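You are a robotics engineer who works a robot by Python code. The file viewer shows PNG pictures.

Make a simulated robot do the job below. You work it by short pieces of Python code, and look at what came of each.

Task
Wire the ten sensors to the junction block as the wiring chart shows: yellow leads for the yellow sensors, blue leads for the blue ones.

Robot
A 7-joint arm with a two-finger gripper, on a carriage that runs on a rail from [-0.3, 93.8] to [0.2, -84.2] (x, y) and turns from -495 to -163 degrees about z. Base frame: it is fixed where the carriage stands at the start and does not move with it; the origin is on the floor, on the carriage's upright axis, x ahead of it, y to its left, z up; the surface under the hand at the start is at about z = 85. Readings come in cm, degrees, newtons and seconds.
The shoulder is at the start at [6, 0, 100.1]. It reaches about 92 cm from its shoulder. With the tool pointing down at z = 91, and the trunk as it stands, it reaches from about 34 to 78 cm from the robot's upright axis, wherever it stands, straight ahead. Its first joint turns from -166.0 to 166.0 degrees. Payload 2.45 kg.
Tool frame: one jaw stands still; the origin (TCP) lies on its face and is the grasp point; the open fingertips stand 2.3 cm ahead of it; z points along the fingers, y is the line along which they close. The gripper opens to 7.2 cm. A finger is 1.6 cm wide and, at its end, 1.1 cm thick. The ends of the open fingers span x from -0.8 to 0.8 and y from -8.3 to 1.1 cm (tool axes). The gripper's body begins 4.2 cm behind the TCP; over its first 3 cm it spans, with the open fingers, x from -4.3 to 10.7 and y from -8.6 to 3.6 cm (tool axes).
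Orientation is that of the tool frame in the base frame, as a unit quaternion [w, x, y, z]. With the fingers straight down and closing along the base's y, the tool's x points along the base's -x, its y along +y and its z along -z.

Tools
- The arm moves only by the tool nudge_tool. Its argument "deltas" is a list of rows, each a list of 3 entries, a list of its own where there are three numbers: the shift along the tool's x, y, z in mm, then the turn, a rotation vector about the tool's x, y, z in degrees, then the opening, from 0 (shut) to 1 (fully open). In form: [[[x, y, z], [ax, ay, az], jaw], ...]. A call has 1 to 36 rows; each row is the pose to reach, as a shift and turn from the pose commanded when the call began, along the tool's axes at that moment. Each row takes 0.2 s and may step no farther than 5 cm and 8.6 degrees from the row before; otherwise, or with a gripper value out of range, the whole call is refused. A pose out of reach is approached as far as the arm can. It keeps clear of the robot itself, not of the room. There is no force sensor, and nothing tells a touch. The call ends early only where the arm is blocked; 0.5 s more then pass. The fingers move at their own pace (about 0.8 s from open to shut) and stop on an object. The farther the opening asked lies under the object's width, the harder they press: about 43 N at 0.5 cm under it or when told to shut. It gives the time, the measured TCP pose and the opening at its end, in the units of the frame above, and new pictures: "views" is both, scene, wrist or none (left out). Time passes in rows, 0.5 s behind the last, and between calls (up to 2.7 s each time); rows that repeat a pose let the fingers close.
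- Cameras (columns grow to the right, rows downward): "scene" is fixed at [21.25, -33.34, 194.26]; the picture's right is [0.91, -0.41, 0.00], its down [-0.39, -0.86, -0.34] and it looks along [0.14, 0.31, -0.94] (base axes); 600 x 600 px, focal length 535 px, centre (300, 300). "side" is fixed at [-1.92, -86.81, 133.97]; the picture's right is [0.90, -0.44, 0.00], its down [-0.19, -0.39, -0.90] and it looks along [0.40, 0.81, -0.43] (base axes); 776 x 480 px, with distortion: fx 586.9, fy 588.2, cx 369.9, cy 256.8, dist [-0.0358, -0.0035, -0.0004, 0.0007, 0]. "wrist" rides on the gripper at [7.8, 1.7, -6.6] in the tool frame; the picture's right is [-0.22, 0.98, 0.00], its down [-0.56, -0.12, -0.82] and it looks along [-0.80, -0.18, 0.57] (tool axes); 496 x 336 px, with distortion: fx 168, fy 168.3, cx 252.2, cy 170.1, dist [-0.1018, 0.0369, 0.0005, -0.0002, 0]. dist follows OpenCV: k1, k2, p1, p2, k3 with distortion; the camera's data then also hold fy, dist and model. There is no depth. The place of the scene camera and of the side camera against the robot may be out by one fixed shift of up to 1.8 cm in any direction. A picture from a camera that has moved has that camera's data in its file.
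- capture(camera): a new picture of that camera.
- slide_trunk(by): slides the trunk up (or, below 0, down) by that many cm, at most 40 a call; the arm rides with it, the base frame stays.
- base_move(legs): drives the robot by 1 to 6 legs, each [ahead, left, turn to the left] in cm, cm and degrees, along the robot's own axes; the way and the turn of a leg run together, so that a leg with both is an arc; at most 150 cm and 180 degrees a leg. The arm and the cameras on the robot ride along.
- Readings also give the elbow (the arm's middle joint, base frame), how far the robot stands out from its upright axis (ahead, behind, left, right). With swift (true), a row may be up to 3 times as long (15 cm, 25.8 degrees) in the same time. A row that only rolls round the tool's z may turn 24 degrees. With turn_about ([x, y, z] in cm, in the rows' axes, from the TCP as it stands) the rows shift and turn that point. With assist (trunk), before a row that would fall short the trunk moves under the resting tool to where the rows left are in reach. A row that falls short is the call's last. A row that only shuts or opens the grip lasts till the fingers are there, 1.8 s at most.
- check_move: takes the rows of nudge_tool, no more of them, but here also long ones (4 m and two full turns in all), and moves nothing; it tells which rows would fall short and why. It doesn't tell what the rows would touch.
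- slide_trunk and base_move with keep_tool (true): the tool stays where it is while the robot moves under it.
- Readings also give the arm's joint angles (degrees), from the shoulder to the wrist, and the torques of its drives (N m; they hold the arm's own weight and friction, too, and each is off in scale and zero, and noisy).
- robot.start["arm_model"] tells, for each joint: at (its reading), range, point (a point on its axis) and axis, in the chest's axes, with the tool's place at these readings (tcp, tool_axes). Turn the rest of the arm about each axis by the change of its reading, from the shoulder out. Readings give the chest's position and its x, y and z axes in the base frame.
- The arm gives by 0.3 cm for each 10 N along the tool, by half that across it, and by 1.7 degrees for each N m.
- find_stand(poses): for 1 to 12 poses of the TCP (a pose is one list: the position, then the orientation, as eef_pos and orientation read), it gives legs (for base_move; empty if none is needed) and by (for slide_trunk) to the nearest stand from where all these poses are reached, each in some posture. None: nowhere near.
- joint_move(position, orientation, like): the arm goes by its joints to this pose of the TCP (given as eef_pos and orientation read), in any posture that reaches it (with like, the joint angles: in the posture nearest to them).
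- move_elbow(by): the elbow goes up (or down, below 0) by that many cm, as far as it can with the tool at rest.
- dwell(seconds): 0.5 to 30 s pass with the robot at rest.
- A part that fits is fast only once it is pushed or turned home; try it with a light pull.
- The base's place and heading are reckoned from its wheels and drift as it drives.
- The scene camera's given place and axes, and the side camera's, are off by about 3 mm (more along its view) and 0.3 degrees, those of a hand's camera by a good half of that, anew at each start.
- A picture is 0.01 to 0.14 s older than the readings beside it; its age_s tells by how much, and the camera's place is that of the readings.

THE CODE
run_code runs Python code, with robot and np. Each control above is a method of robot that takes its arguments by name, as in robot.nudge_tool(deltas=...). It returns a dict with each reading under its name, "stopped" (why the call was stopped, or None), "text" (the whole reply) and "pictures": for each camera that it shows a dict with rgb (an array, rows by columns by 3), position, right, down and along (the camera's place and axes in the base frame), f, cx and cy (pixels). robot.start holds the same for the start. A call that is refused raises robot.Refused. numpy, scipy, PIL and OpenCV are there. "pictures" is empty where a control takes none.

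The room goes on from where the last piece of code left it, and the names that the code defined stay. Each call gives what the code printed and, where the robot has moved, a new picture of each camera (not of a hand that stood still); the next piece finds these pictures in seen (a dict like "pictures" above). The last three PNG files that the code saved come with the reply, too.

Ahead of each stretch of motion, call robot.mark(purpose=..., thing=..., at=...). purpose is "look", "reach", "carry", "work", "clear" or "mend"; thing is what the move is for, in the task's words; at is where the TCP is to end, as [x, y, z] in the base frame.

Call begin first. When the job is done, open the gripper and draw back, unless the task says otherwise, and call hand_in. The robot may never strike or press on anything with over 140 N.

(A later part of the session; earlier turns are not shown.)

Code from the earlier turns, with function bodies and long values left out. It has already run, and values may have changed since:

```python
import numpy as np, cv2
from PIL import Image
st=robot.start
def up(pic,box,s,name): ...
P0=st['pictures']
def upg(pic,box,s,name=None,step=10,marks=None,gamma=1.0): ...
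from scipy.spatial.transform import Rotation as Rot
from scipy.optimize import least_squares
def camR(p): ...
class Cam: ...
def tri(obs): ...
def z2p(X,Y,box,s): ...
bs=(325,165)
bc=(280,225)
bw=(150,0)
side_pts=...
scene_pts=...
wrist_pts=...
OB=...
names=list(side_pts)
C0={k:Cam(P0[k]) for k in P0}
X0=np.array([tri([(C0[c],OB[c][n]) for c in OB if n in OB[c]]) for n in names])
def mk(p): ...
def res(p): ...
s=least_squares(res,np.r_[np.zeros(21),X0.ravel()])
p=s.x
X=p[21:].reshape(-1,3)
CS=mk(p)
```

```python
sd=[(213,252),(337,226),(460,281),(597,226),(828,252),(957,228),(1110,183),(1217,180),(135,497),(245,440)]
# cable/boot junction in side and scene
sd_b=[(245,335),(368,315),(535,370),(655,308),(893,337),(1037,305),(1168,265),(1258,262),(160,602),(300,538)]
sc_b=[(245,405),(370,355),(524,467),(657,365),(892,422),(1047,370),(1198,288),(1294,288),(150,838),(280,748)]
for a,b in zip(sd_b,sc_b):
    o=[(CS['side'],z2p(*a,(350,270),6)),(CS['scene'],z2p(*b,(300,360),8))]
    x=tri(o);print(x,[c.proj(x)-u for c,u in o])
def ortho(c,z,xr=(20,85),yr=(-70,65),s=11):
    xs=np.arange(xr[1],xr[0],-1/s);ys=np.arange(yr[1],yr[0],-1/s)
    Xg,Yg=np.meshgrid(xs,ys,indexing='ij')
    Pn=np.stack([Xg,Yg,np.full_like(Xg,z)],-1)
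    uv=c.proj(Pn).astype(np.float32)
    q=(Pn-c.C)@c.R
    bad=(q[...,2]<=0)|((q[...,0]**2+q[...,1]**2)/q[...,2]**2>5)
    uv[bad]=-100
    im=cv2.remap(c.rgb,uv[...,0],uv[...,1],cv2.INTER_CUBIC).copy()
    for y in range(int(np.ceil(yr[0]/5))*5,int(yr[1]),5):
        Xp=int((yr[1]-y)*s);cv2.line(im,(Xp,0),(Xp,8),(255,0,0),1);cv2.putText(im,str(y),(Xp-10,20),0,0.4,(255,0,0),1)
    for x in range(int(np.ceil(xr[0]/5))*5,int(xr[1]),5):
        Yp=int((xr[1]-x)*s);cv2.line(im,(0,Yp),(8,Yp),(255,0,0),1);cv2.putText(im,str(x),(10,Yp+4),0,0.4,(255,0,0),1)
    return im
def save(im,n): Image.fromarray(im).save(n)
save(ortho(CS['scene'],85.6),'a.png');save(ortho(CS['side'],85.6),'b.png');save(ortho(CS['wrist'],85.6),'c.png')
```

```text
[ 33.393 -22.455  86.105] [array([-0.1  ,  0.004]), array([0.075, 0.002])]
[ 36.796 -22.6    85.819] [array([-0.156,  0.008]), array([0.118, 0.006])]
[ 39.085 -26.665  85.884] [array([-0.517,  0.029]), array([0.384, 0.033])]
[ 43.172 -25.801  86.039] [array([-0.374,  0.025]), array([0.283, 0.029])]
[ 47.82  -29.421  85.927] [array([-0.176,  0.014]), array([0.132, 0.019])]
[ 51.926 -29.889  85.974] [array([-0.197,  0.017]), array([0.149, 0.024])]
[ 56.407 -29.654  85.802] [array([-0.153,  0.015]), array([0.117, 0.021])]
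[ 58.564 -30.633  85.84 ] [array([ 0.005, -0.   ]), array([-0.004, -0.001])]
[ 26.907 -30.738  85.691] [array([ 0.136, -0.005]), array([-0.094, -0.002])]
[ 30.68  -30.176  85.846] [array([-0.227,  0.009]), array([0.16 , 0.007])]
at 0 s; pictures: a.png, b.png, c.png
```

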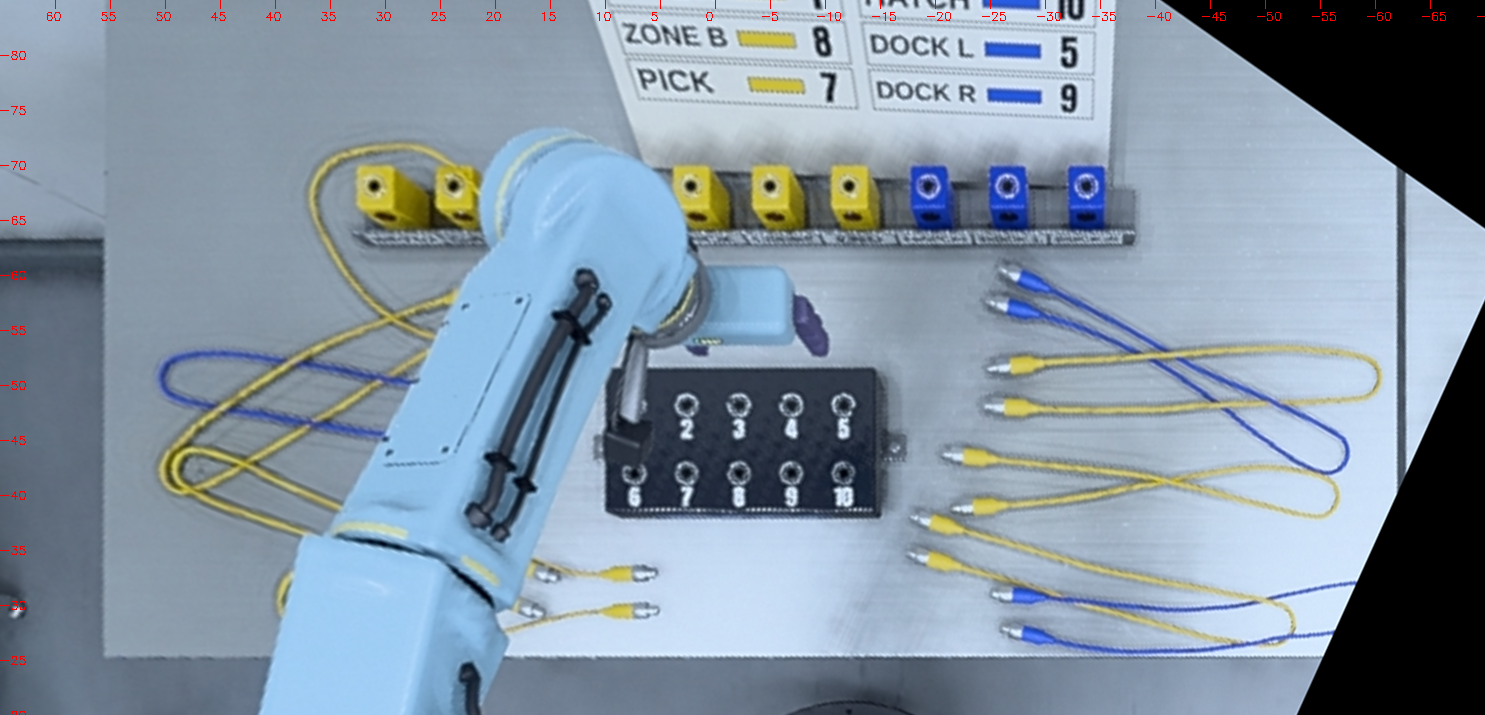

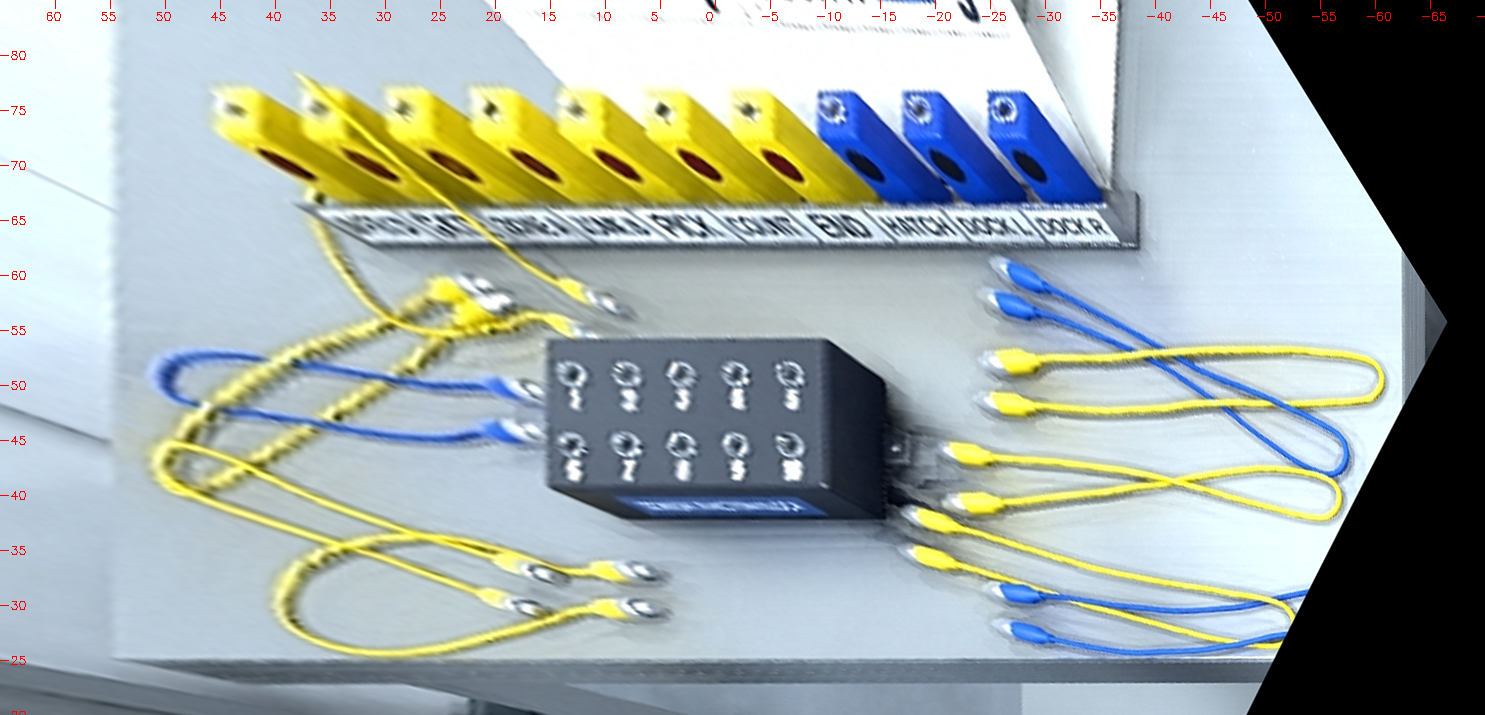

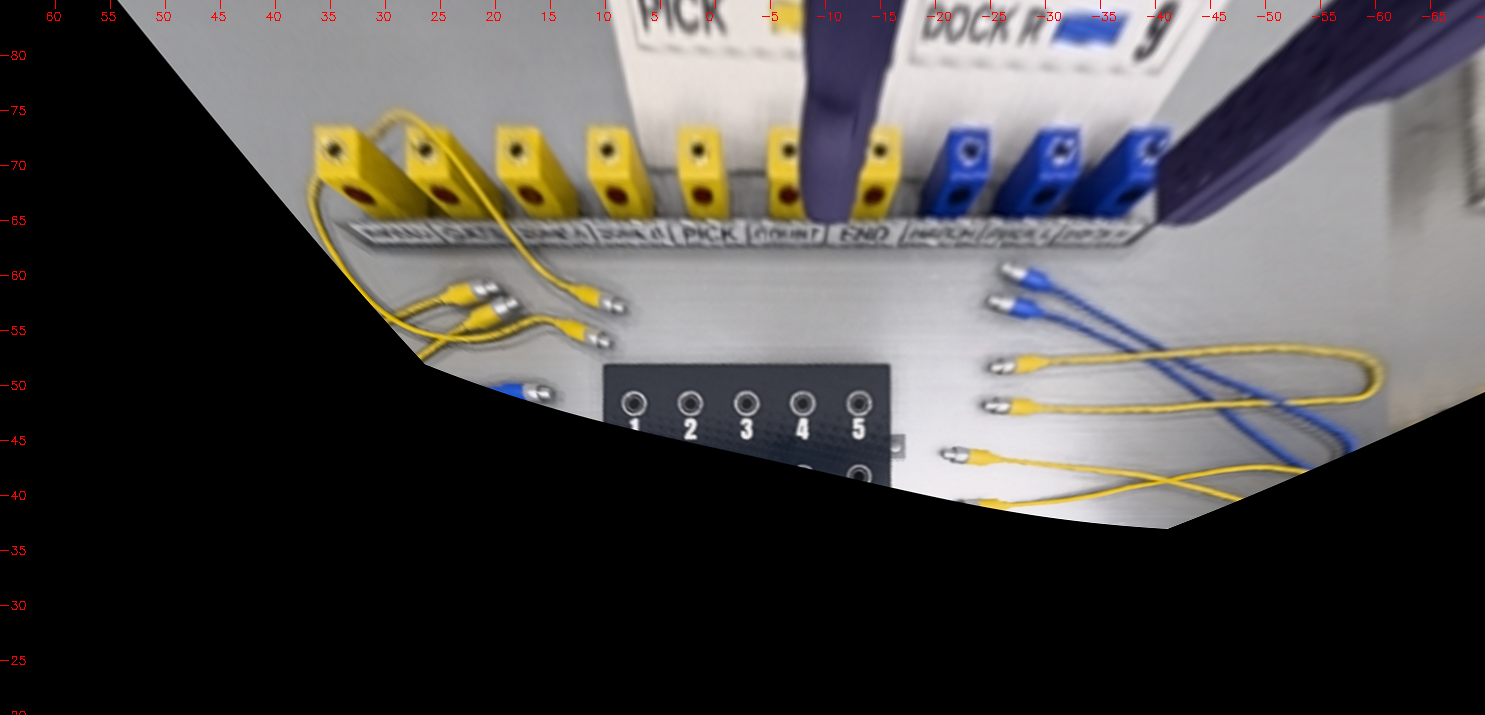

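```python
def q2R(q): return Rot.from_quat([q[1],q[2],q[3],q[0]]).as_matrix()
def R2q(R): q=Rot.from_matrix(R).as_quat(); return [q[3],q[0],q[1],q[2]]
p0=np.array(st['eef_pos']);R0=q2R(st['orientation'])
def boxedges(lo,hi):
    c=np.array([[x,y,z] for x in(lo[0],hi[0]) for y in(lo[1],hi[1]) for z in (lo[2],hi[2])])
    return [(c[i],c[j]) for i in range(8) for j in range(i+1,8) if bin(i^j).count('1')==1]
def drawlines(img,box,s,cam,segs,col=(255,0,0)):
    for a,b in segs:
        pts=cam.proj(np.linspace(a,b,6)); pts=((pts-np.array(box[:2])+0.5)*s*16).astype(np.int32)
        cv2.polylines(img,[pts],False,col,1,cv2.LINE_AA,4)
    return img
segs=boxedges((-2.2,-8.6,-7.2),(2.2,3.6,-4.2))+boxedges((-0.8,0,-4.2),(0.8,1.1,2.3))+boxedges((-0.8,-8.32,-4.2),(0.8,-7.22,2.3))
W=[(p0+R0@a,p0+R0@b) for a,b in segs]
b=(340,0,480,160);save(drawlines(upg(P0['side'],b,6,gamma=0.8),b,6,CS['side'],W),'a.png')
b=(60,100,340,280);save(drawlines(upg(P0['wrist'],b,5,gamma=0.5),b,5,CS['wrist'],W),'c.png')
c=CS['side']
for uv in [(449,73),(449,63.5),(441,70)]:
    r=c.ray(uv);t=(50.67-c.C[0])/r[0];print('dark',R0.T@(c.C+t*r-p0))
for uv in [(365.5,85),(353.5,76),(362,61),(374,73)]:
    r=c.ray(uv);t=(p0[1]+0.6-c.C[1])/r[1];print('cam',R0.T@(c.C+t*r-p0))
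# chart corner, rail
print('chart top-left',tri([(CS['side'],(553,91)),(CS['scene'],(526,132))]))
print('chart bottom',CS['side'].onz((630,315),85.1),CS['side'].onz((712,291),85.1))
print('rail',CS['side'].onz((617.5,333),85.1),CS['side'].onz((641,325),85.1))
r=c.ray((393,181));t=(62.8-c.C[0])/r[0];print(c.C+t*r)
r=c.ray((620,317));t=(62.8-c.C[0])/r[0];print(c.C+t*r)
print('block bottom',CS['side'].onz((394,300),85.1),CS['side'].onz((459.5,284),85.1))
```

```text
dark [-4.286 -1.315 -7.046]
dark [-4.283 -1.177 -8.448]
dark [-4.286  0.998 -7.205]
cam [ 9.177  0.6   -5.903]
cam [11.133  0.6   -7.337]
cam [ 9.738  0.6   -9.377]
cam [ 7.765  0.6   -7.549]
chart top-left [ 84.934   5.28  111.654]
chart bottom [ 69.077 -35.156  85.1  ] [ 87.781 -35.9    85.1  ]
rail [ 63.321 -37.989  85.1  ] [ 68.261 -38.005  85.1  ]
[62.8   31.488 88.073]
[ 62.8   -38.226  88.137]
block bottom [ 38.3   -14.559  85.1  ] [ 50.948 -14.717  85.1  ]
at 0 s; pictures: a.png, c.png
```

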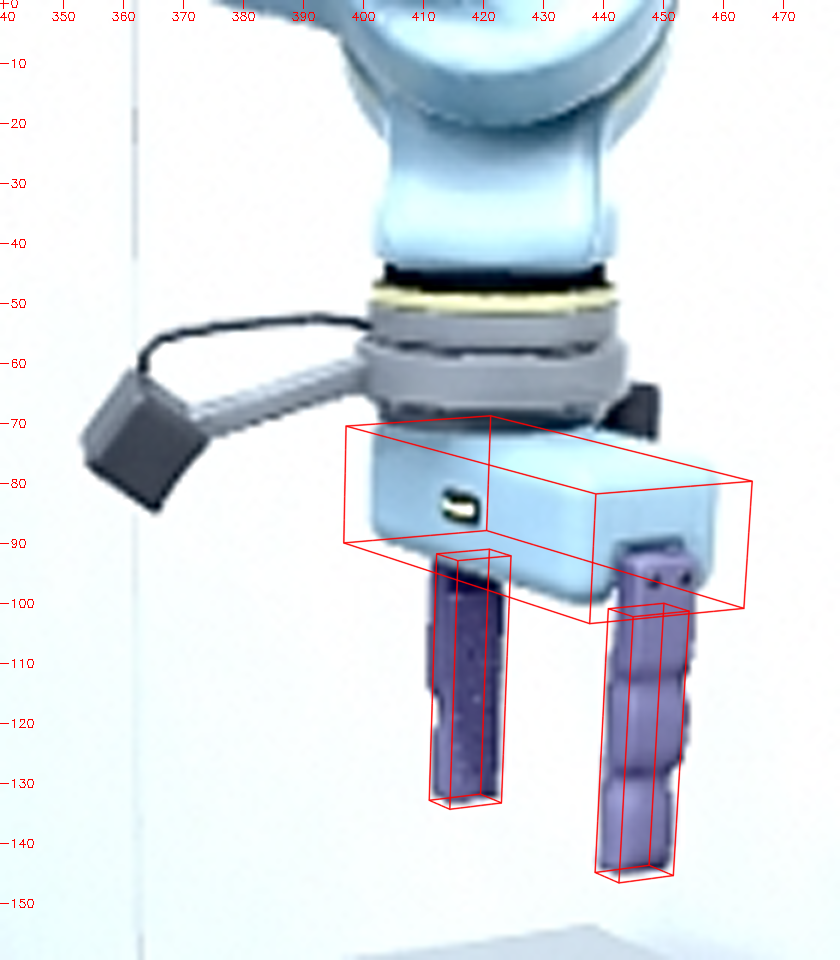

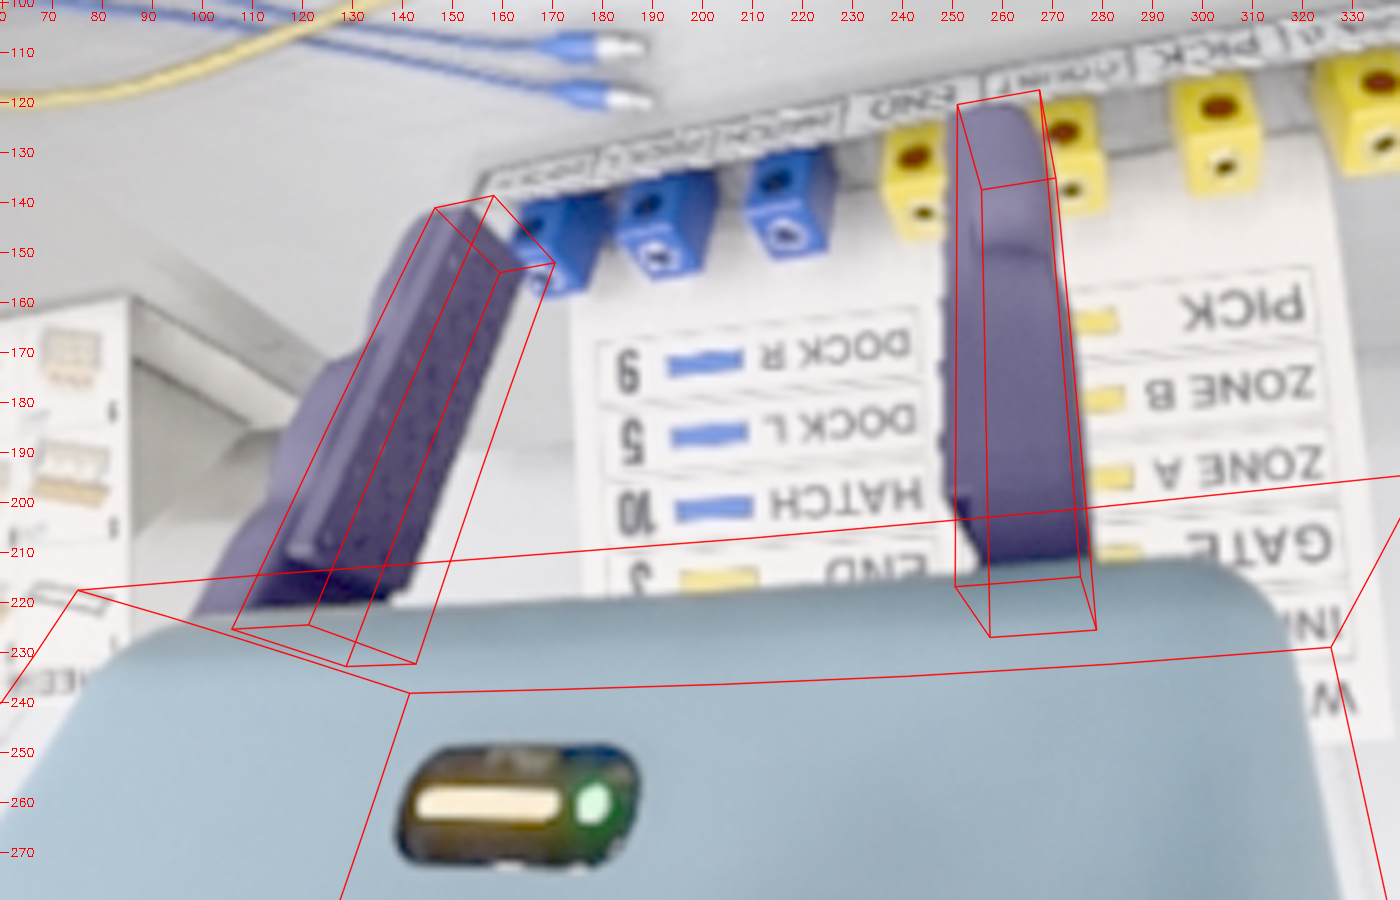

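```python
from scipy.spatial.transform import Slerp
from scipy.interpolate import CubicSpline, PchipInterpolator
AM=st['arm_model'];q_at=np.array(AM['at']);AP=np.array(AM['point']);AA=np.array(AM['axis']);AA/=np.linalg.norm(AA,axis=1,keepdims=True)
QR=np.array(AM['range']);TA=np.array(AM['tool_axes']).T
def fk(q,chest=np.array([0,0,100.15])):
    R=np.eye(3);t=np.zeros(3);pts=[];axs=[]
    for i in range(7):
        pts.append(R@AP[i]+t+chest);axs.append(R@AA[i])
        Ri=Rot.from_rotvec(AA[i]*np.radians(q[i]-q_at[i])).as_matrix()
        t=t+R@(AP[i]-Ri@AP[i]);R=R@Ri
    return R@np.array(AM['tcp'])+t+chest,R@TA,np.array(pts),np.array(axs)
def ik(p,R,q,chest=np.array([0,0,100.15])):
    q=np.array(q,float)
    for it in range(30):
        pp,RR,pts,axs=fk(q,chest)
        e=np.r_[(p-pp)/30,Rot.from_matrix(R@RR.T).as_rotvec()]
        if np.linalg.norm(e)<1e-5:break
        J=np.vstack([np.cross(axs,pp-pts).T/30,axs.T])
        dq=J.T@np.linalg.solve(J@J.T+1e-4*np.eye(6),e)
        q+=np.degrees(dq)*min(1,0.2/np.abs(dq).max())
    return q
def ori(psi,tau,roll=0):
    a=np.radians(psi);t=np.radians(tau);h=np.array([np.cos(a),np.sin(a),0]);u=np.array([0,0,1.])
    z=np.sin(t)*h-np.cos(t)*u;x=np.cos(t)*h+np.sin(t)*u
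    R=np.stack([x,np.cross(z,x),z],1)
    if roll: R=Rot.from_rotvec(h*np.radians(roll)).as_matrix()@R
    return R
TH=35.;ZT=85.08;RP=0.75
FT=np.array([0,-0.72,2.3])   # point between the fingertips
CMD={'p':p0.copy(),'R':ori(180,0),'jaw':1.0}
def mkpath(wps,vmax=3.6,wmax=7.0,ref=FT,start=None,ease=True,nmin=1):
    """wps: list of (point of ref, R, jaw). smooth path from the commanded pose"""
    s0=start or CMD
    P=[s0['p']+s0['R']@ref]+[np.array(w[0],float) for w in wps];Rs=[s0['R']]+[w[1] for w in wps];J=[s0['jaw']]+[w[2] for w in wps]
    T=[0]
    for i in range(1,len(P)):
        d=np.linalg.norm(P[i]-P[i-1])/vmax;a=np.degrees(Rot.from_matrix(Rs[i]@Rs[i-1].T).magnitude())/wmax
        T.append(T[-1]+max(d,a,1e-3)**0.75)
    T=np.array(T)
    Q=Rot.from_matrix(np.array(Rs)).as_quat()
    for i in range(1,len(Q)):
        if Q[i]@Q[i-1]<0:Q[i]*=-1
    tt=np.linspace(0,T[-1],600)
    Pp=PchipInterpolator(T,np.array(P))(tt);Qq=Rot.from_quat(PchipInterpolator(T,Q)(tt));Jj=PchipInterpolator(T,J)(tt)
    tcp=Pp-Qq.apply(ref)
    ds=np.maximum(np.maximum(np.linalg.norm(np.diff(tcp,axis=0),axis=1),np.linalg.norm(np.diff(Pp,axis=0),axis=1))/vmax,np.degrees((Qq[1:]*Qq[:-1].inv()).magnitude())/wmax)+1e-7
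    S=np.r_[0,np.cumsum(ds)];L=S[-1]
    if ease:
        na=min(2.5,np.sqrt(L)) ;n=max(nmin,int(np.ceil(L+na)));u=np.linspace(0,n,400)
        v=np.minimum(1,np.minimum(u,n-u)/max(na,1e-3)+0.05);ss=np.r_[0,np.cumsum((v[1:]+v[:-1])/2)];ss*=L/ss[-1]
        sk=np.interp(np.arange(1,n+1),u,ss)
    else:
        n=max(nmin,int(np.ceil(L)));sk=np.arange(1,n+1)*L/n
    tk=np.interp(sk,S,tt);tk[-1]=T[-1]
    Pp=PchipInterpolator(T,np.array(P))(tk);Qq=Rot.from_quat(PchipInterpolator(T,Q)(tk));Jj=PchipInterpolator(T,J)(tk)
    return [(Pp[i]-Qq[i].apply(ref),Qq[i].as_matrix(),float(np.clip(Jj[i],0,1))) for i in range(n)]
def endof(path): return {'p':path[-1][0],'R':path[-1][1],'jaw':path[-1][2]}
def rows(path):
    return [[[float(v) for v in 10*CMD['R'].T@(p-CMD['p'])],[float(v) for v in np.degrees(Rot.from_matrix(CMD['R'].T@R).as_rotvec())],j] for p,R,j in path]
def boxpts(lo,hi,st_=0.7):
    g=[np.linspace(lo[i],hi[i],max(2,int(np.ceil((hi[i]-lo[i])/st_))+1)) for i in range(3)]
    return np.stack(np.meshgrid(*g),-1).reshape(-1,3)
def cylpts(r,z0,z1): return np.array([[r*np.cos(a),r*np.sin(a),z] for a in np.linspace(0,2*np.pi,20,endpoint=False) for z in np.linspace(z0,z1,4)])
Rwc=np.array([[-0.22,0.98,0],[-0.56,-0.12,-0.82],[-0.8,-0.18,0.57]]).T
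sph=np.random.RandomState(0).randn(200,3);sph/=np.linalg.norm(sph,axis=1,keepdims=True)
PARTS={'body':boxpts((-2.1,-8.6,-7.8),(2.1,2.6,-4.2)),'conn':boxpts((-4.3,-1.5,-8.6),(-2,1.5,-6.8)),'flange':cylpts(3.7,-14,-8),
 'cam':boxpts((-1.45,-1.45,-2.9),(1.45,1.45,0))@Rwc.T+np.array([7.8,1.7,-6.6]),'wrist':sph*5.8+np.array([0,0,-18.2])}
def fingers(j):
    g=max(j*7.2,1.4)
    return np.vstack([boxpts((-.8,0,0.3),(.8,1.1,2.3),0.4),boxpts((-.8,-g-1.1,0.3),(.8,-g,2.3),0.4),boxpts((-.85,0,-4.2),(.85,1.6,0.3),0.5),boxpts((-.85,-g-1.6,-4.2),(.85,-g,0.3),0.5)])
SENS=['INFEED','GATE','ZONE A','ZONE B','PICK','COUNT','END','HATCH','DOCK L','DOCK R']
SOCK={n:np.array([65.59,27.5-6.8*i,91.42]) for i,n in enumerate(SENS)}
for i in range(10): SOCK[str(i+1)]=np.array([47.38 if i<5 else 41.38,6.1-4.6*(i%5),88.84])
FILLED=set()
def obstacles():
    ob={'table':((25,-62,60),(100,55,ZT)),'block':((38,-15,80),(50.9,8.9,88.8)),'rail':((62.7,-38.2,80),(63.4,31.6,88.1))}
    for n in SENS: y=SOCK[n][1];ob['s_'+n]=((63.6,y-1.5,80),(67.5,y+1.5,91.4))
    for n in FILLED: s_=SOCK[n];ob['plug_'+n]=(s_-np.array([.75,.75,0]),s_+np.array([.75,.75,4.2]))
    return ob
def clear(path,lim=1.5,show=True):
    out={};ob=obstacles()
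    for k,(p,R,j) in enumerate(path):
        for pn,pts in list(PARTS.items())+[('fing',fingers(j))]:
            w=p+pts@R.T
            for on,(lo,hi) in ob.items():
                d=np.maximum(np.array(lo)-w,w-np.array(hi));dd=(np.linalg.norm(np.maximum(d,0),axis=1)+np.minimum(d.max(1),0)).min()
                if dd<lim and dd<out.get((pn,on),(9,0))[0]: out[(pn,on)]=(round(float(dd),2),k)
            m=(w[:,1]<6.5)&(w[:,1]>-37)&(w[:,2]<113)
            if m.any():
                dd=(((69.0+(w[m,2]-85.1)*0.597)-w[m,0])*0.859).min()
                if dd<lim and dd<out.get((pn,'chart'),(9,0))[0]: out[(pn,'chart')]=(round(float(dd),2),k)
    if show: print('rows',len(path),'near:',out)
    return out
LAST={'r':st};LOG=[]
def simq(path,q=None):
    q=np.array(LAST['r']['joint angles']) if q is None else q;Qs=[]
    ch=np.array(LAST['r']['chest position'])
    for p,R,j in path: q=ik(p,R,q,ch);Qs.append(q)
    return np.array(Qs)
def go(path,views='both',**kw):
    for i in range(0,len(path),36):
        seg=path[i:i+36];last=i+36>=len(path)
        r=robot.nudge_tool(deltas=rows(seg),views=views if last else 'none',**kw)
        CMD.update(endof(seg));LAST['r']=r
        pm=np.array(r['eef_pos']);Rm=q2R(r['orientation'])
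        LOG.append({'cmd':dict(CMD),'r':r})
        print('t',r['clock'],'pos',pm,'err',pm-CMD['p'],'rot',np.degrees(Rot.from_matrix(Rm@CMD['R'].T).as_rotvec()).round(2),'gap',r['finger_gap'],'q',r['joint angles'],'tq',r['joint torques'],'chest',r['chest position'][2],'STOP '+str(r['stopped']) if r['stopped'] else '')
        if r['stopped']: print(r['text']);break
    return r
# trial: first lead
a=mkpath([((51.8,-28.5,90),ori(92,55),0.33)]);clear(a);Qa=simq(a);print(Qa[-1])
b=mkpath([((52,-26,95),ori(100,45),0),((55,-5,98),ori(160,-15),0),((47.4,6.1,93),ori(180,-35),0)],start=endof(a));clear(b);Qb=simq(b,Qa[-1]);print(Qb[::3])
print(robot.check_move(deltas=rows(a))['text'])
for nm,pp,RR in [('near8',(41.4,-3.1,90.2),ori(180,-35)),('L',(30,9,86),ori(270,55)),('R',(27.5,-29,86),ori(100,55)),('sens',(65.6,27.5,92.7),ori(180,-35))]:
    c=mkpath([(pp,RR,0.3)]);print(nm,simq(c)[-1],robot.check_move(deltas=rows(c))['text'])
```

```text
rows 17 near: {}
[ 36.173  59.931 -15.736  67.233  -1.913 129.472 -18.589]
rows 21 near: {}
[[ 35.439  58.765 -16.043  67.649  -2.658 129.114 -18.399]
 [ 25.937  48.78  -19.947  74.     -5.045 118.766 -16.586]
 [ 14.399  40.831 -23.196  83.221  -2.667  99.514 -14.522]
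 [  3.197  33.486 -24.629  92.961  -1.274  78.9   -11.57 ]
 [ -7.816  26.723 -24.862 103.367  -1.105  57.061  -7.102]
 [-18.112  20.428 -23.668 115.651   0.03   32.244  -1.201]
 [-30.547  16.259 -24.103 136.484   4.853  -2.427   9.01 ]]
every row is in reach
near8 [ 46.349  21.331  47.273 155.006  34.446 -32.711 -24.909] would fall short: row 7, 8, 9 (row 7: joint 4 at its end (1 is at the shoulder); short by 1.1 cm and 2.0 degrees; the last pose is in reach with the trunk moved by -10.0 cm; with assist the robot looks for a place from which the rows are in reach)
L [-37.731  38.94   12.549 136.934 -65.3    75.299 -18.305] every row is in reach
R [ 45.181  50.795 -23.092 103.031  -7.804 106.455 -38.96 ] every row is in reach
sens [-42.238  41.407 -17.856  92.687 -24.808  20.683  43.745] every row is in reach
at 0 s; pictures: scene, wrist, side
```

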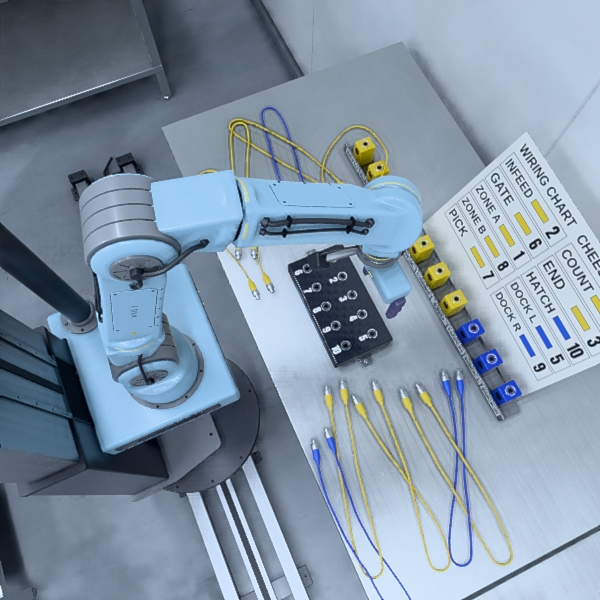

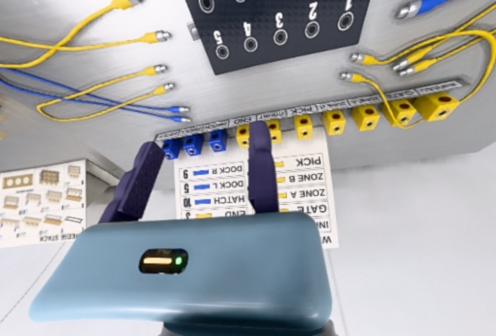

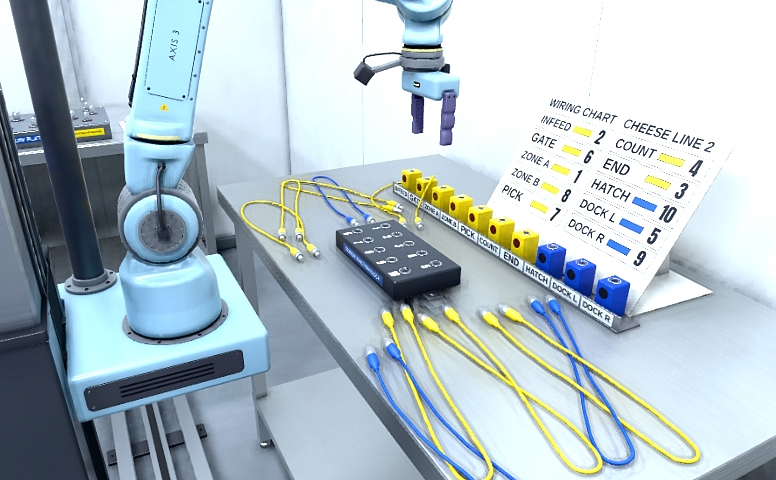

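```python
for zs in (88,84,80):
    print('zs',zs);ch=np.array([0,0,zs]);s0={'p':p0-np.array([0,0,100.15-zs]),'R':ori(180,0),'jaw':1}
    for nm,pp,RR in [('RY1',(51.8,-28,86),ori(92,55)),('RB1',(59.5,-29,86),ori(63,55)),('RB2',(27.5,-29,86),ori(80,55)),('LY2',(58.5,23,86),ori(285,55)),('LY4',(30,9,86),ori(270,55)),('p1',(47.4,6.1,90.2),ori(180,-35)),('p8',(41.4,-3.1,90.2),ori(180,-35)),('INF',(65.6,27.5,92.7),ori(180,-35)),('DR',(65.6,-33.7,92.7),ori(180,-35))]:
        c=mkpath([(pp,RR,0.3)],start=s0);q=q_at.copy()
        for p_,R_,j in c:q=ik(p_,R_,q,ch)
        pts=fk(q,ch)[2];seg=np.linspace(pts[1],pts[3],60)
        d=np.hypot(np.maximum(25.3-seg[:,0],0),np.maximum(seg[:,2]-85.1,0)).min()
        print('  ',nm,q.round(0),'elbow',pts[3].round(0),'upper arm to table',round(d,1))
```

```text
zs 88
   RY1 [ 36.  53. -16.  66.  -9. 141. -21.] elbow [ 34. -21. 109.] upper arm to table 14.1
   RB1 [ 31.  54. -25.  68.  28. 118.  11.] elbow [ 35. -19. 109.] upper arm to table 13.8
   RB2 [ 47.  36. -28. 106.  -8. 121. -33.] elbow [ 23. -21. 119.] upper arm to table 18.3
   LY2 [-38.  47.   2.  77. -83. 107. -83.] elbow [ 31.  20. 113.] upper arm to table 15.6
   LY4 [-33.  20.  18. 135. -65.  95. -41.] elbow [ 20.  10. 125.] upper arm to table 19.1
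   p1 [-15.   3.  -3. 135. -45.  12.  49.] elbow [ 12.   1. 128.] upper arm to table 19.5
   p8 [ -4.  -6.  -9. 145.  16.   8. -24.] elbow [  5.  -1. 129.] upper arm to table 19.5
   INF [-35.  32.  -7.  84. -34.  41.  35.] elbow [ 27.  14. 120.] upper arm to table 17.8
   DR [ 34.  36.  -0.  77.  18.  48. -66.] elbow [ 28. -15. 119.] upper arm to table 17.4
zs 84
   RY1 [ 36.  51. -15.  63. -15. 148. -23.] elbow [ 33. -21. 107.] upper arm to table 11.7
   RB1 [ 31.  51. -26.  66.  25. 123.  12.] elbow [ 34. -19. 107.] upper arm to table 11.3
   RB2 [ 47.  32. -28. 104. -13. 128. -34.] elbow [ 22. -19. 116.] upper arm to table 16.9
   LY2 [-38.  45.   2.  74. -86. 112. -89.] elbow [ 30.  20. 110.] upper arm to table 13.4
   LY4 [-31.  15.  19. 132. -67. 102. -50.] elbow [ 17.   8. 122.] upper arm to table 18.2
   p1 [ -8.  -1.   5. 131. -30.  20.  29.] elbow [  9.   1. 125.] upper arm to table 19.2
   p8 [  0. -11.  -5. 140.   3.  18. -17.] elbow [  2.  -0. 125.] upper arm to table 19.3
   INF [-33.  30.  -4.  80. -35.  48.  31.] elbow [ 26.  13. 117.] upper arm to table 15.9
   DR [ 33.  34.  -3.  73.  15.  54. -65.] elbow [ 28. -14. 115.] upper arm to table 15.2
zs 80
   RY1 [ 38.  49. -13.  59. -23. 157. -26.] elbow [ 32. -21. 104.] upper arm to table 9.4
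   RB1 [ 31.  50. -28.  62.  23. 128.  13.] elbow [ 34. -18. 104.] upper arm to table 8.8
   RB2 [ 47.  29. -28. 101. -19. 136. -36.] elbow [ 20. -18. 114.] upper arm to table 15.8
   LY2 [-39.  43.   1.  71. -88. 117. -95.] elbow [ 30.  19. 107.] upper arm to table 11.3
   LY4 [-30.  10.  20. 129. -70. 110. -59.] elbow [ 14.   6. 119.] upper arm to table 17.8
   p1 [ -6.  -4.   6. 126. -24.  29.  18.] elbow [  7.   1. 121.] upper arm to table 19.2
   p8 [  1. -14.  -3. 135.  -2.  28. -16.] elbow [ -0.  -0. 120.] upper arm to table 19.3
   INF [-32.  29.  -2.  75. -36.  55.  26.] elbow [ 26.  12. 114.] upper arm to table 14.0
   DR [ 32.  34.  -5.  67.  11.  62. -64.] elbow [ 28. -14. 112.] upper arm to table 13.1
at 0 s; pictures: none, as the robot has not moved
```

```python
c=CS['scene']
f=c.onz(z2p(985,262,(300,360),8),85.85);bk=c.onz(z2p(1047,370,(300,360),8),85.85);print(f,bk)
psi=np.degrees(np.arctan2(*(f-bk)[1::-1]));print(psi)
robot.mark(purpose='reach',thing='yellow lead, first plug',at=[float(f[0]+0.9),float(f[1]-2),87.3])
r=robot.slide_trunk(by=-14);LAST['r']=r;print(r['text'])
CMD['p']=CMD['p']+np.array([0,0,-14.])
a=mkpath([((f[0],f[1]-0.3,90.0),ori(psi,55),0.34)]);clear(a);print(simq(a)[-1])
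r=go(a)
upg(r['pictures']['wrist'],(150,40,350,240),6,'a.png')
```

```text
[ 51.832 -26.872  85.85 ] [ 51.936 -29.868  85.85 ]
91.98999658635388
clock: 2.3
eef_pos: [46.48, -7.17, 98.24]
orientation: [-0.001, 0.0, 1.0, 0.0]
finger_gap: 7.22
joint angles: [3.9, 8.6, -7.0, 104.9, -21.1, 78.6, -33.5]
joint torques: [0.31, -12.03, -1.96, -7.14, -0.1, -0.41, 0.41]
elbow: [15.66, -1.14, 125.87]
trunk travel left (down, up): [-34.4, 24.6]
robot x, y, heading: [0.17, -0.1, -0.1]
stands out: [52.7, 22.8, 114.9, 105.2]
chest position: [-0.11, 0.02, 86.18]
chest axes: [[1.0, 0.0, 0.0], [0.0, 1.0, 0.0], [0.0, 0.0, 1.0]]
rows 17 near: {}
[ 35.665  49.318 -15.21   63.113 -16.259 149.962 -23.135]
t 6.5 pos [ 52.63 -29.15  91.35] err [ 0.013 -0.12   0.031] rot [-0.06  0.04  0.04] gap 2.49 q [36.3, 49.2, -13.9, 63.0, -16.3, 149.1, -22.0] tq [-0.19, -23.64, -2.29, -6.2, 0.48, 0.44, 0.41] chest 86.17
at 6 s; pictures: scene, wrist, side, a.png
```

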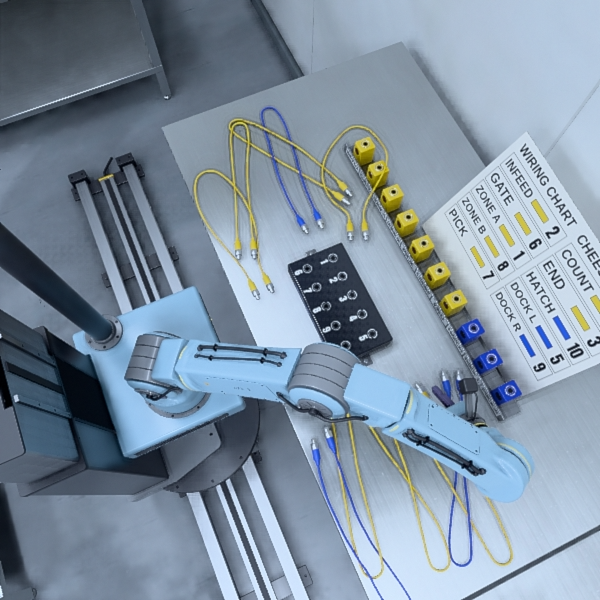

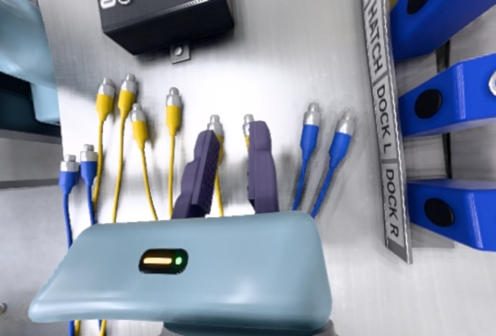

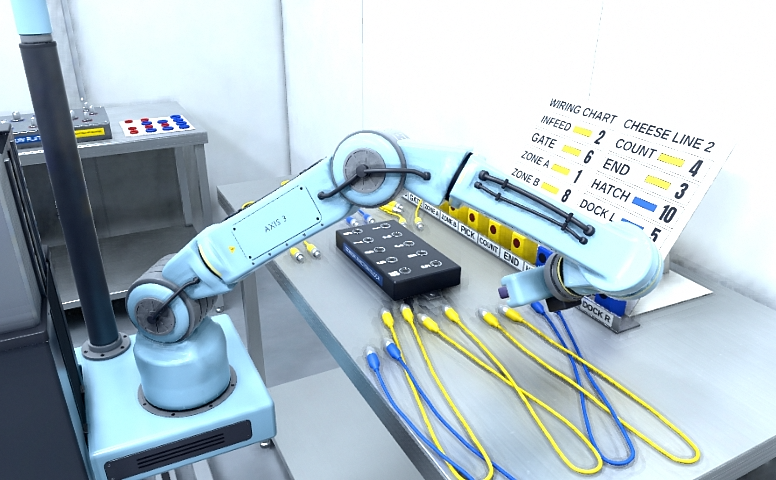

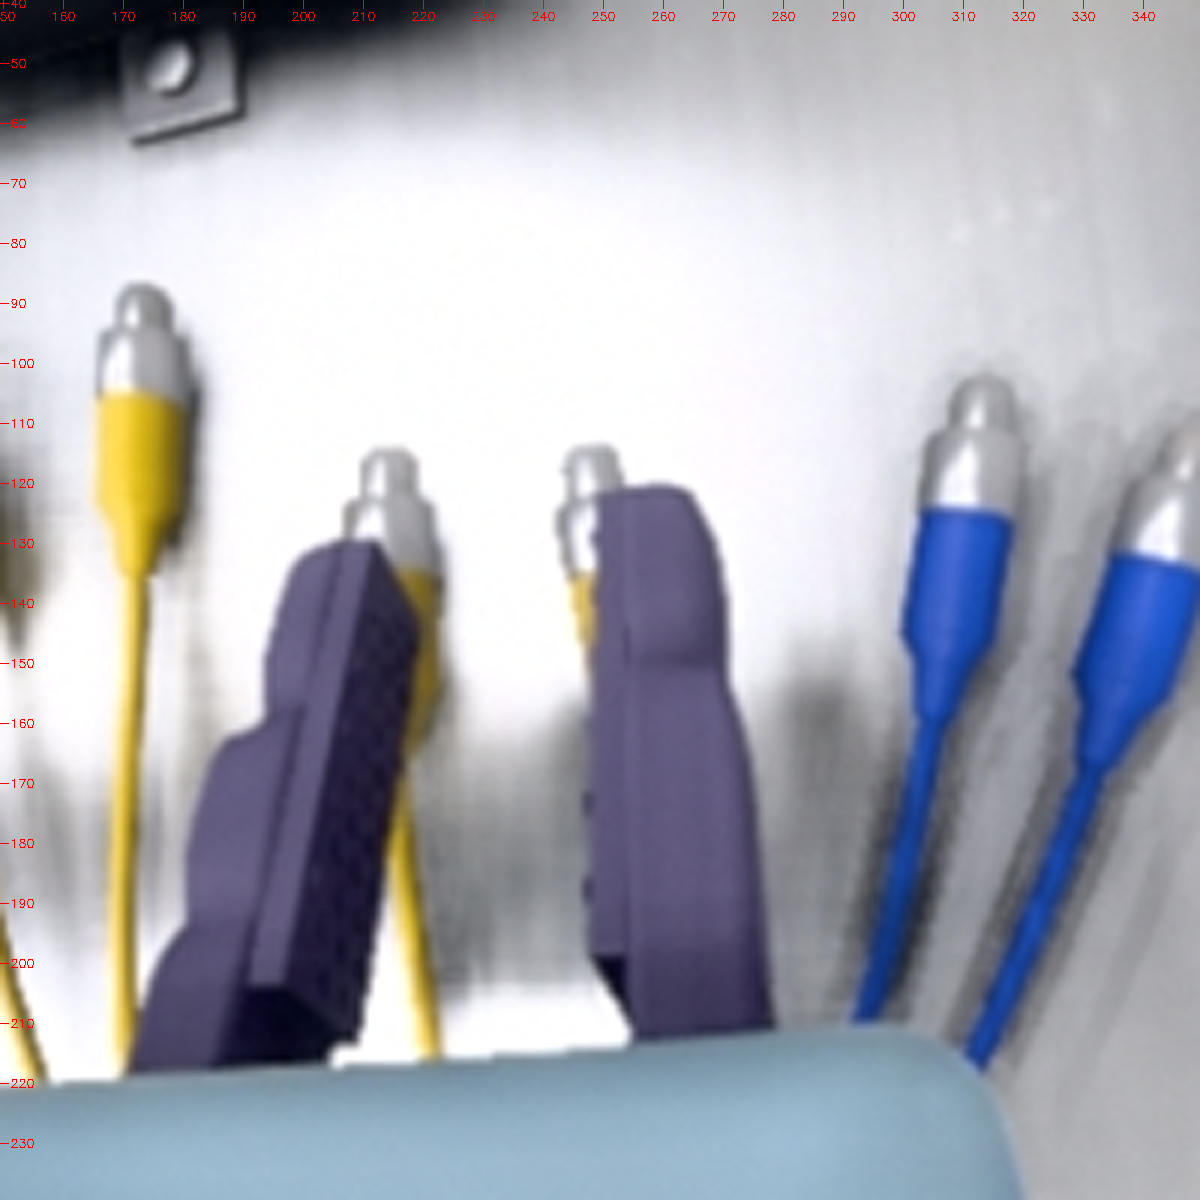

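```python
P1=dict(r['pictures']);R1=r
PL={'nose':0.9,'nut':1.9,'body':3.7,'boot':4.9,'rn':0.47,'rnut':0.77,'rb':0.75,'rb1':0.5,'rb2':0.3,'rc':0.21}
ANG=np.linspace(0,2*np.pi,32,endpoint=False)
def ring(c,d,r):
    a=np.cross(d,[0.3,0.5,0.81]);a/=np.linalg.norm(a);b=np.cross(d,a)
    return c+r*(np.cos(ANG)[:,None]*a+np.sin(ANG)[:,None]*b)
def plugsegs(L=None,cab=0.5):
    L=L or PL
    return [(0,0.15,L['rn']-0.1,L['rn'],0),(0.15,L['nose'],L['rn'],L['rn'],0),(L['nose'],L['nut'],L['rnut'],L['rnut'],0),(L['nut'],L['body'],L['rb'],L['rb'],1),
            (L['body'],L['body']+0.45,L['rb'],L['rb1'],1),(L['body']+0.45,L['boot'],L['rb1'],L['rb2'],1),(L['boot'],L['boot']+cab,L['rc'],L['rc'],1)]
def hull(cam,tip,d,sg):
    pts=cam.proj(np.vstack([ring(tip-d*sg[0],d,sg[2]),ring(tip-d*sg[1],d,sg[3])])).astype(np.float32)
    return cv2.convexHull(pts)[:,0,:].astype(float)
def polycov(h,U,V,sig):
    e=np.roll(h,-1,0)-h;n=np.stack([e[:,1],-e[:,0]],1);ln=np.linalg.norm(n,axis=1);k=ln>1e-4;n=n[k]/ln[k,None];hh=h[k]
    if ((hh.mean(0)-hh)*n).sum(1).mean()>0:n=-n
    return (U[...,None]*n[:,0]+V[...,None]*n[:,1]-(hh*n).sum(1)).max(-1)
def render(cam,tip,d,box,L=None,sig=0.7,ss=2):
    x0,y0,x1,y1=box;U,V=np.meshgrid((np.arange((x1-x0)*ss)+0.5)/ss-0.5+x0,(np.arange((y1-y0)*ss)+0.5)/ss-0.5+y0)
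    sgs=plugsegs(L);sc=-(cam.C-tip)@d
    col=np.zeros_like(U);al=np.zeros_like(U)
    for sg in sorted(sgs,key=lambda g:-max(g[0]-sc,sc-g[1],0)):
        cov=np.clip(0.5-polycov(hull(cam,tip,d,sg),U,V,sig)*ss,0,1)
        col=col*(1-cov)+cov*sg[4];al=np.maximum(al,cov)
    f=lambda a:cv2.GaussianBlur(cv2.resize(a,(x1-x0,y1-y0),interpolation=cv2.INTER_AREA),(0,0),sig)
    return f(col),f(al)
def chroma(rgb,color):
    a=rgb.astype(float)
    if color=='y': v=((a[...,0]+a[...,1])/2-a[...,2])
    else: v=(a[...,2]-a[...,0])-0.8*np.maximum(a[...,0]-a[...,1],0)
    return v
def colmask(cam,box,color):
    x0,y0,x1,y1=box;v=chroma(cam.rgb[y0:y1,x0:x1],color)
    lo=np.percentile(v,30);hi=np.percentile(v,94)
    lo=min(lo,30)
    return np.clip((v-lo)/(hi-lo+1e-6),0,1)
def pbox(cam,tip,d,m=5):
    pts=np.vstack([hull(cam,tip,d,s_) for s_ in plugsegs()]);H,W=cam.rgb.shape[:2]
    lo=np.floor(pts.min(0)).astype(int)-m;hi=np.ceil(pts.max(0)).astype(int)+m
    return (max(lo[0],0),max(lo[1],0),min(hi[0],W),min(hi[1],H))
def overlay(cam,plugs,box,s,name=None,gamma=1.0,extra=None):
    im=upg(cam.rgb,box,s,gamma=gamma)
    for tip,d in plugs:
        for sg in plugsegs():
            h=hull(cam,tip,d,sg);cv2.polylines(im,[((h-np.array(box[:2])+0.5)*s*16-8).astype(np.int32)],True,(255,0,0),1,cv2.LINE_AA,4)
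    for pts in (extra or []):
        cv2.polylines(im,[((cam.proj(pts)-np.array(box[:2])+0.5)*s*16-8).astype(np.int32)],True,(0,255,0),1,cv2.LINE_AA,4)
    if name: save(im,name)
    return im
def dvec(psi,el=0): a=np.radians(psi);e=np.radians(el);return np.array([np.cos(a)*np.cos(e),np.sin(a)*np.cos(e),np.sin(e)])
def fitflat(cam,mid,psi,color,z=None,valid=None,L=None,ret=False):
    """mid: point on the axis 2.8 cm behind the tip"""
    z=z or ZT+RP;x=np.array([mid[0],mid[1],psi])
    for it in range(2):
        d=dvec(x[2]);tip=np.array([x[0],x[1],z])+2.8*d;box=pbox(cam,tip,d);M=colmask(cam,box,color)
        al=render(cam,tip,d,box,L)[1];w=cv2.dilate((al>0.1).astype(np.uint8),np.ones((7,7) if it==0 else (5,5))).astype(float)
        if valid is not None:w*=valid[box[1]:box[3],box[0]:box[2]]
        def rs(x):
            d=dvec(x[2]);return ((render(cam,np.array([x[0],x[1],z])+2.8*d,d,box,L,sig=1.5 if it==0 else 0.7)[0]-(cv2.GaussianBlur(M,(0,0),1.2) if it==0 else M))*w).ravel()
        s=least_squares(rs,x,x_scale=[.1,.1,3],jac=lambda x:np.stack([(rs(x+e)-rs(x-e))/(2*e.sum()) for e in np.diag([.02,.02,.7])],1),loss='soft_l1',f_scale=0.25,max_nfev=20);x=s.x
    return np.array([x[0],x[1],z]),x[2],np.sqrt(2*s.cost/max(w.sum(),1))
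cw=Cam(P1['wrist'])
fits=[]
for uv,ps,colr in [((173,115),86,'y'),((309,135),73,'b'),((339,142),62,'b')]:
    m,ps,e=fitflat(cw,cw.onz(uv,85.83),ps,colr);print(m,ps,e);fits.append((m+2.8*dvec(ps),dvec(ps)))
    for cn in ('scene','side'):
        print('   ',cn,fitflat(CS[cn],m,ps,colr))
    print('    w0',fitflat(CS['wrist'],m,ps,colr))
overlay(cw,fits,(155,75,365,180),7,'a.png')
```

```text
[ 43.49  -23.524  85.83 ] 83.94929178833921 0.13311734663683542
    scene (array([ 43.427, -23.582,  85.83 ]), np.float64(83.9530864292698), np.float64(0.09006356902419416))
    side (array([ 43.445, -23.64 ,  85.83 ]), np.float64(85.0710708595686), np.float64(0.13277350256509288))
    w0 (array([ 43.45 , -23.558,  85.83 ]), np.float64(83.93768117128587), np.float64(0.09174780297048152))
[ 56.962 -27.503  85.83 ] 74.8791895650362 0.11891655656496908
    scene (array([ 56.843, -27.542,  85.83 ]), np.float64(75.1948117358512), np.float64(0.07306854589881384))
    side (array([ 56.895, -27.577,  85.83 ]), np.float64(76.15214540103219), np.float64(0.12609505111196728))
    w0 (array([ 56.993, -27.62 ,  85.83 ]), np.float64(71.59206083598089), np.float64(0.12011862043533997))
[ 59.522 -28.511  85.83 ] 66.63784687760251 0.11834784995134032
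    scene (array([ 59.397, -28.547,  85.83 ]), np.float64(67.03383331320194), np.float64(0.07868039231469429))
    side (array([ 59.401, -28.592,  85.83 ]), np.float64(67.9297423345658), np.float64(0.11911626315584019))
    w0 (array([ 59.505, -28.618,  85.83 ]), np.float64(64.27918519670021), np.float64(0.1170205378781871))
at 6 s; pictures: a.png
```

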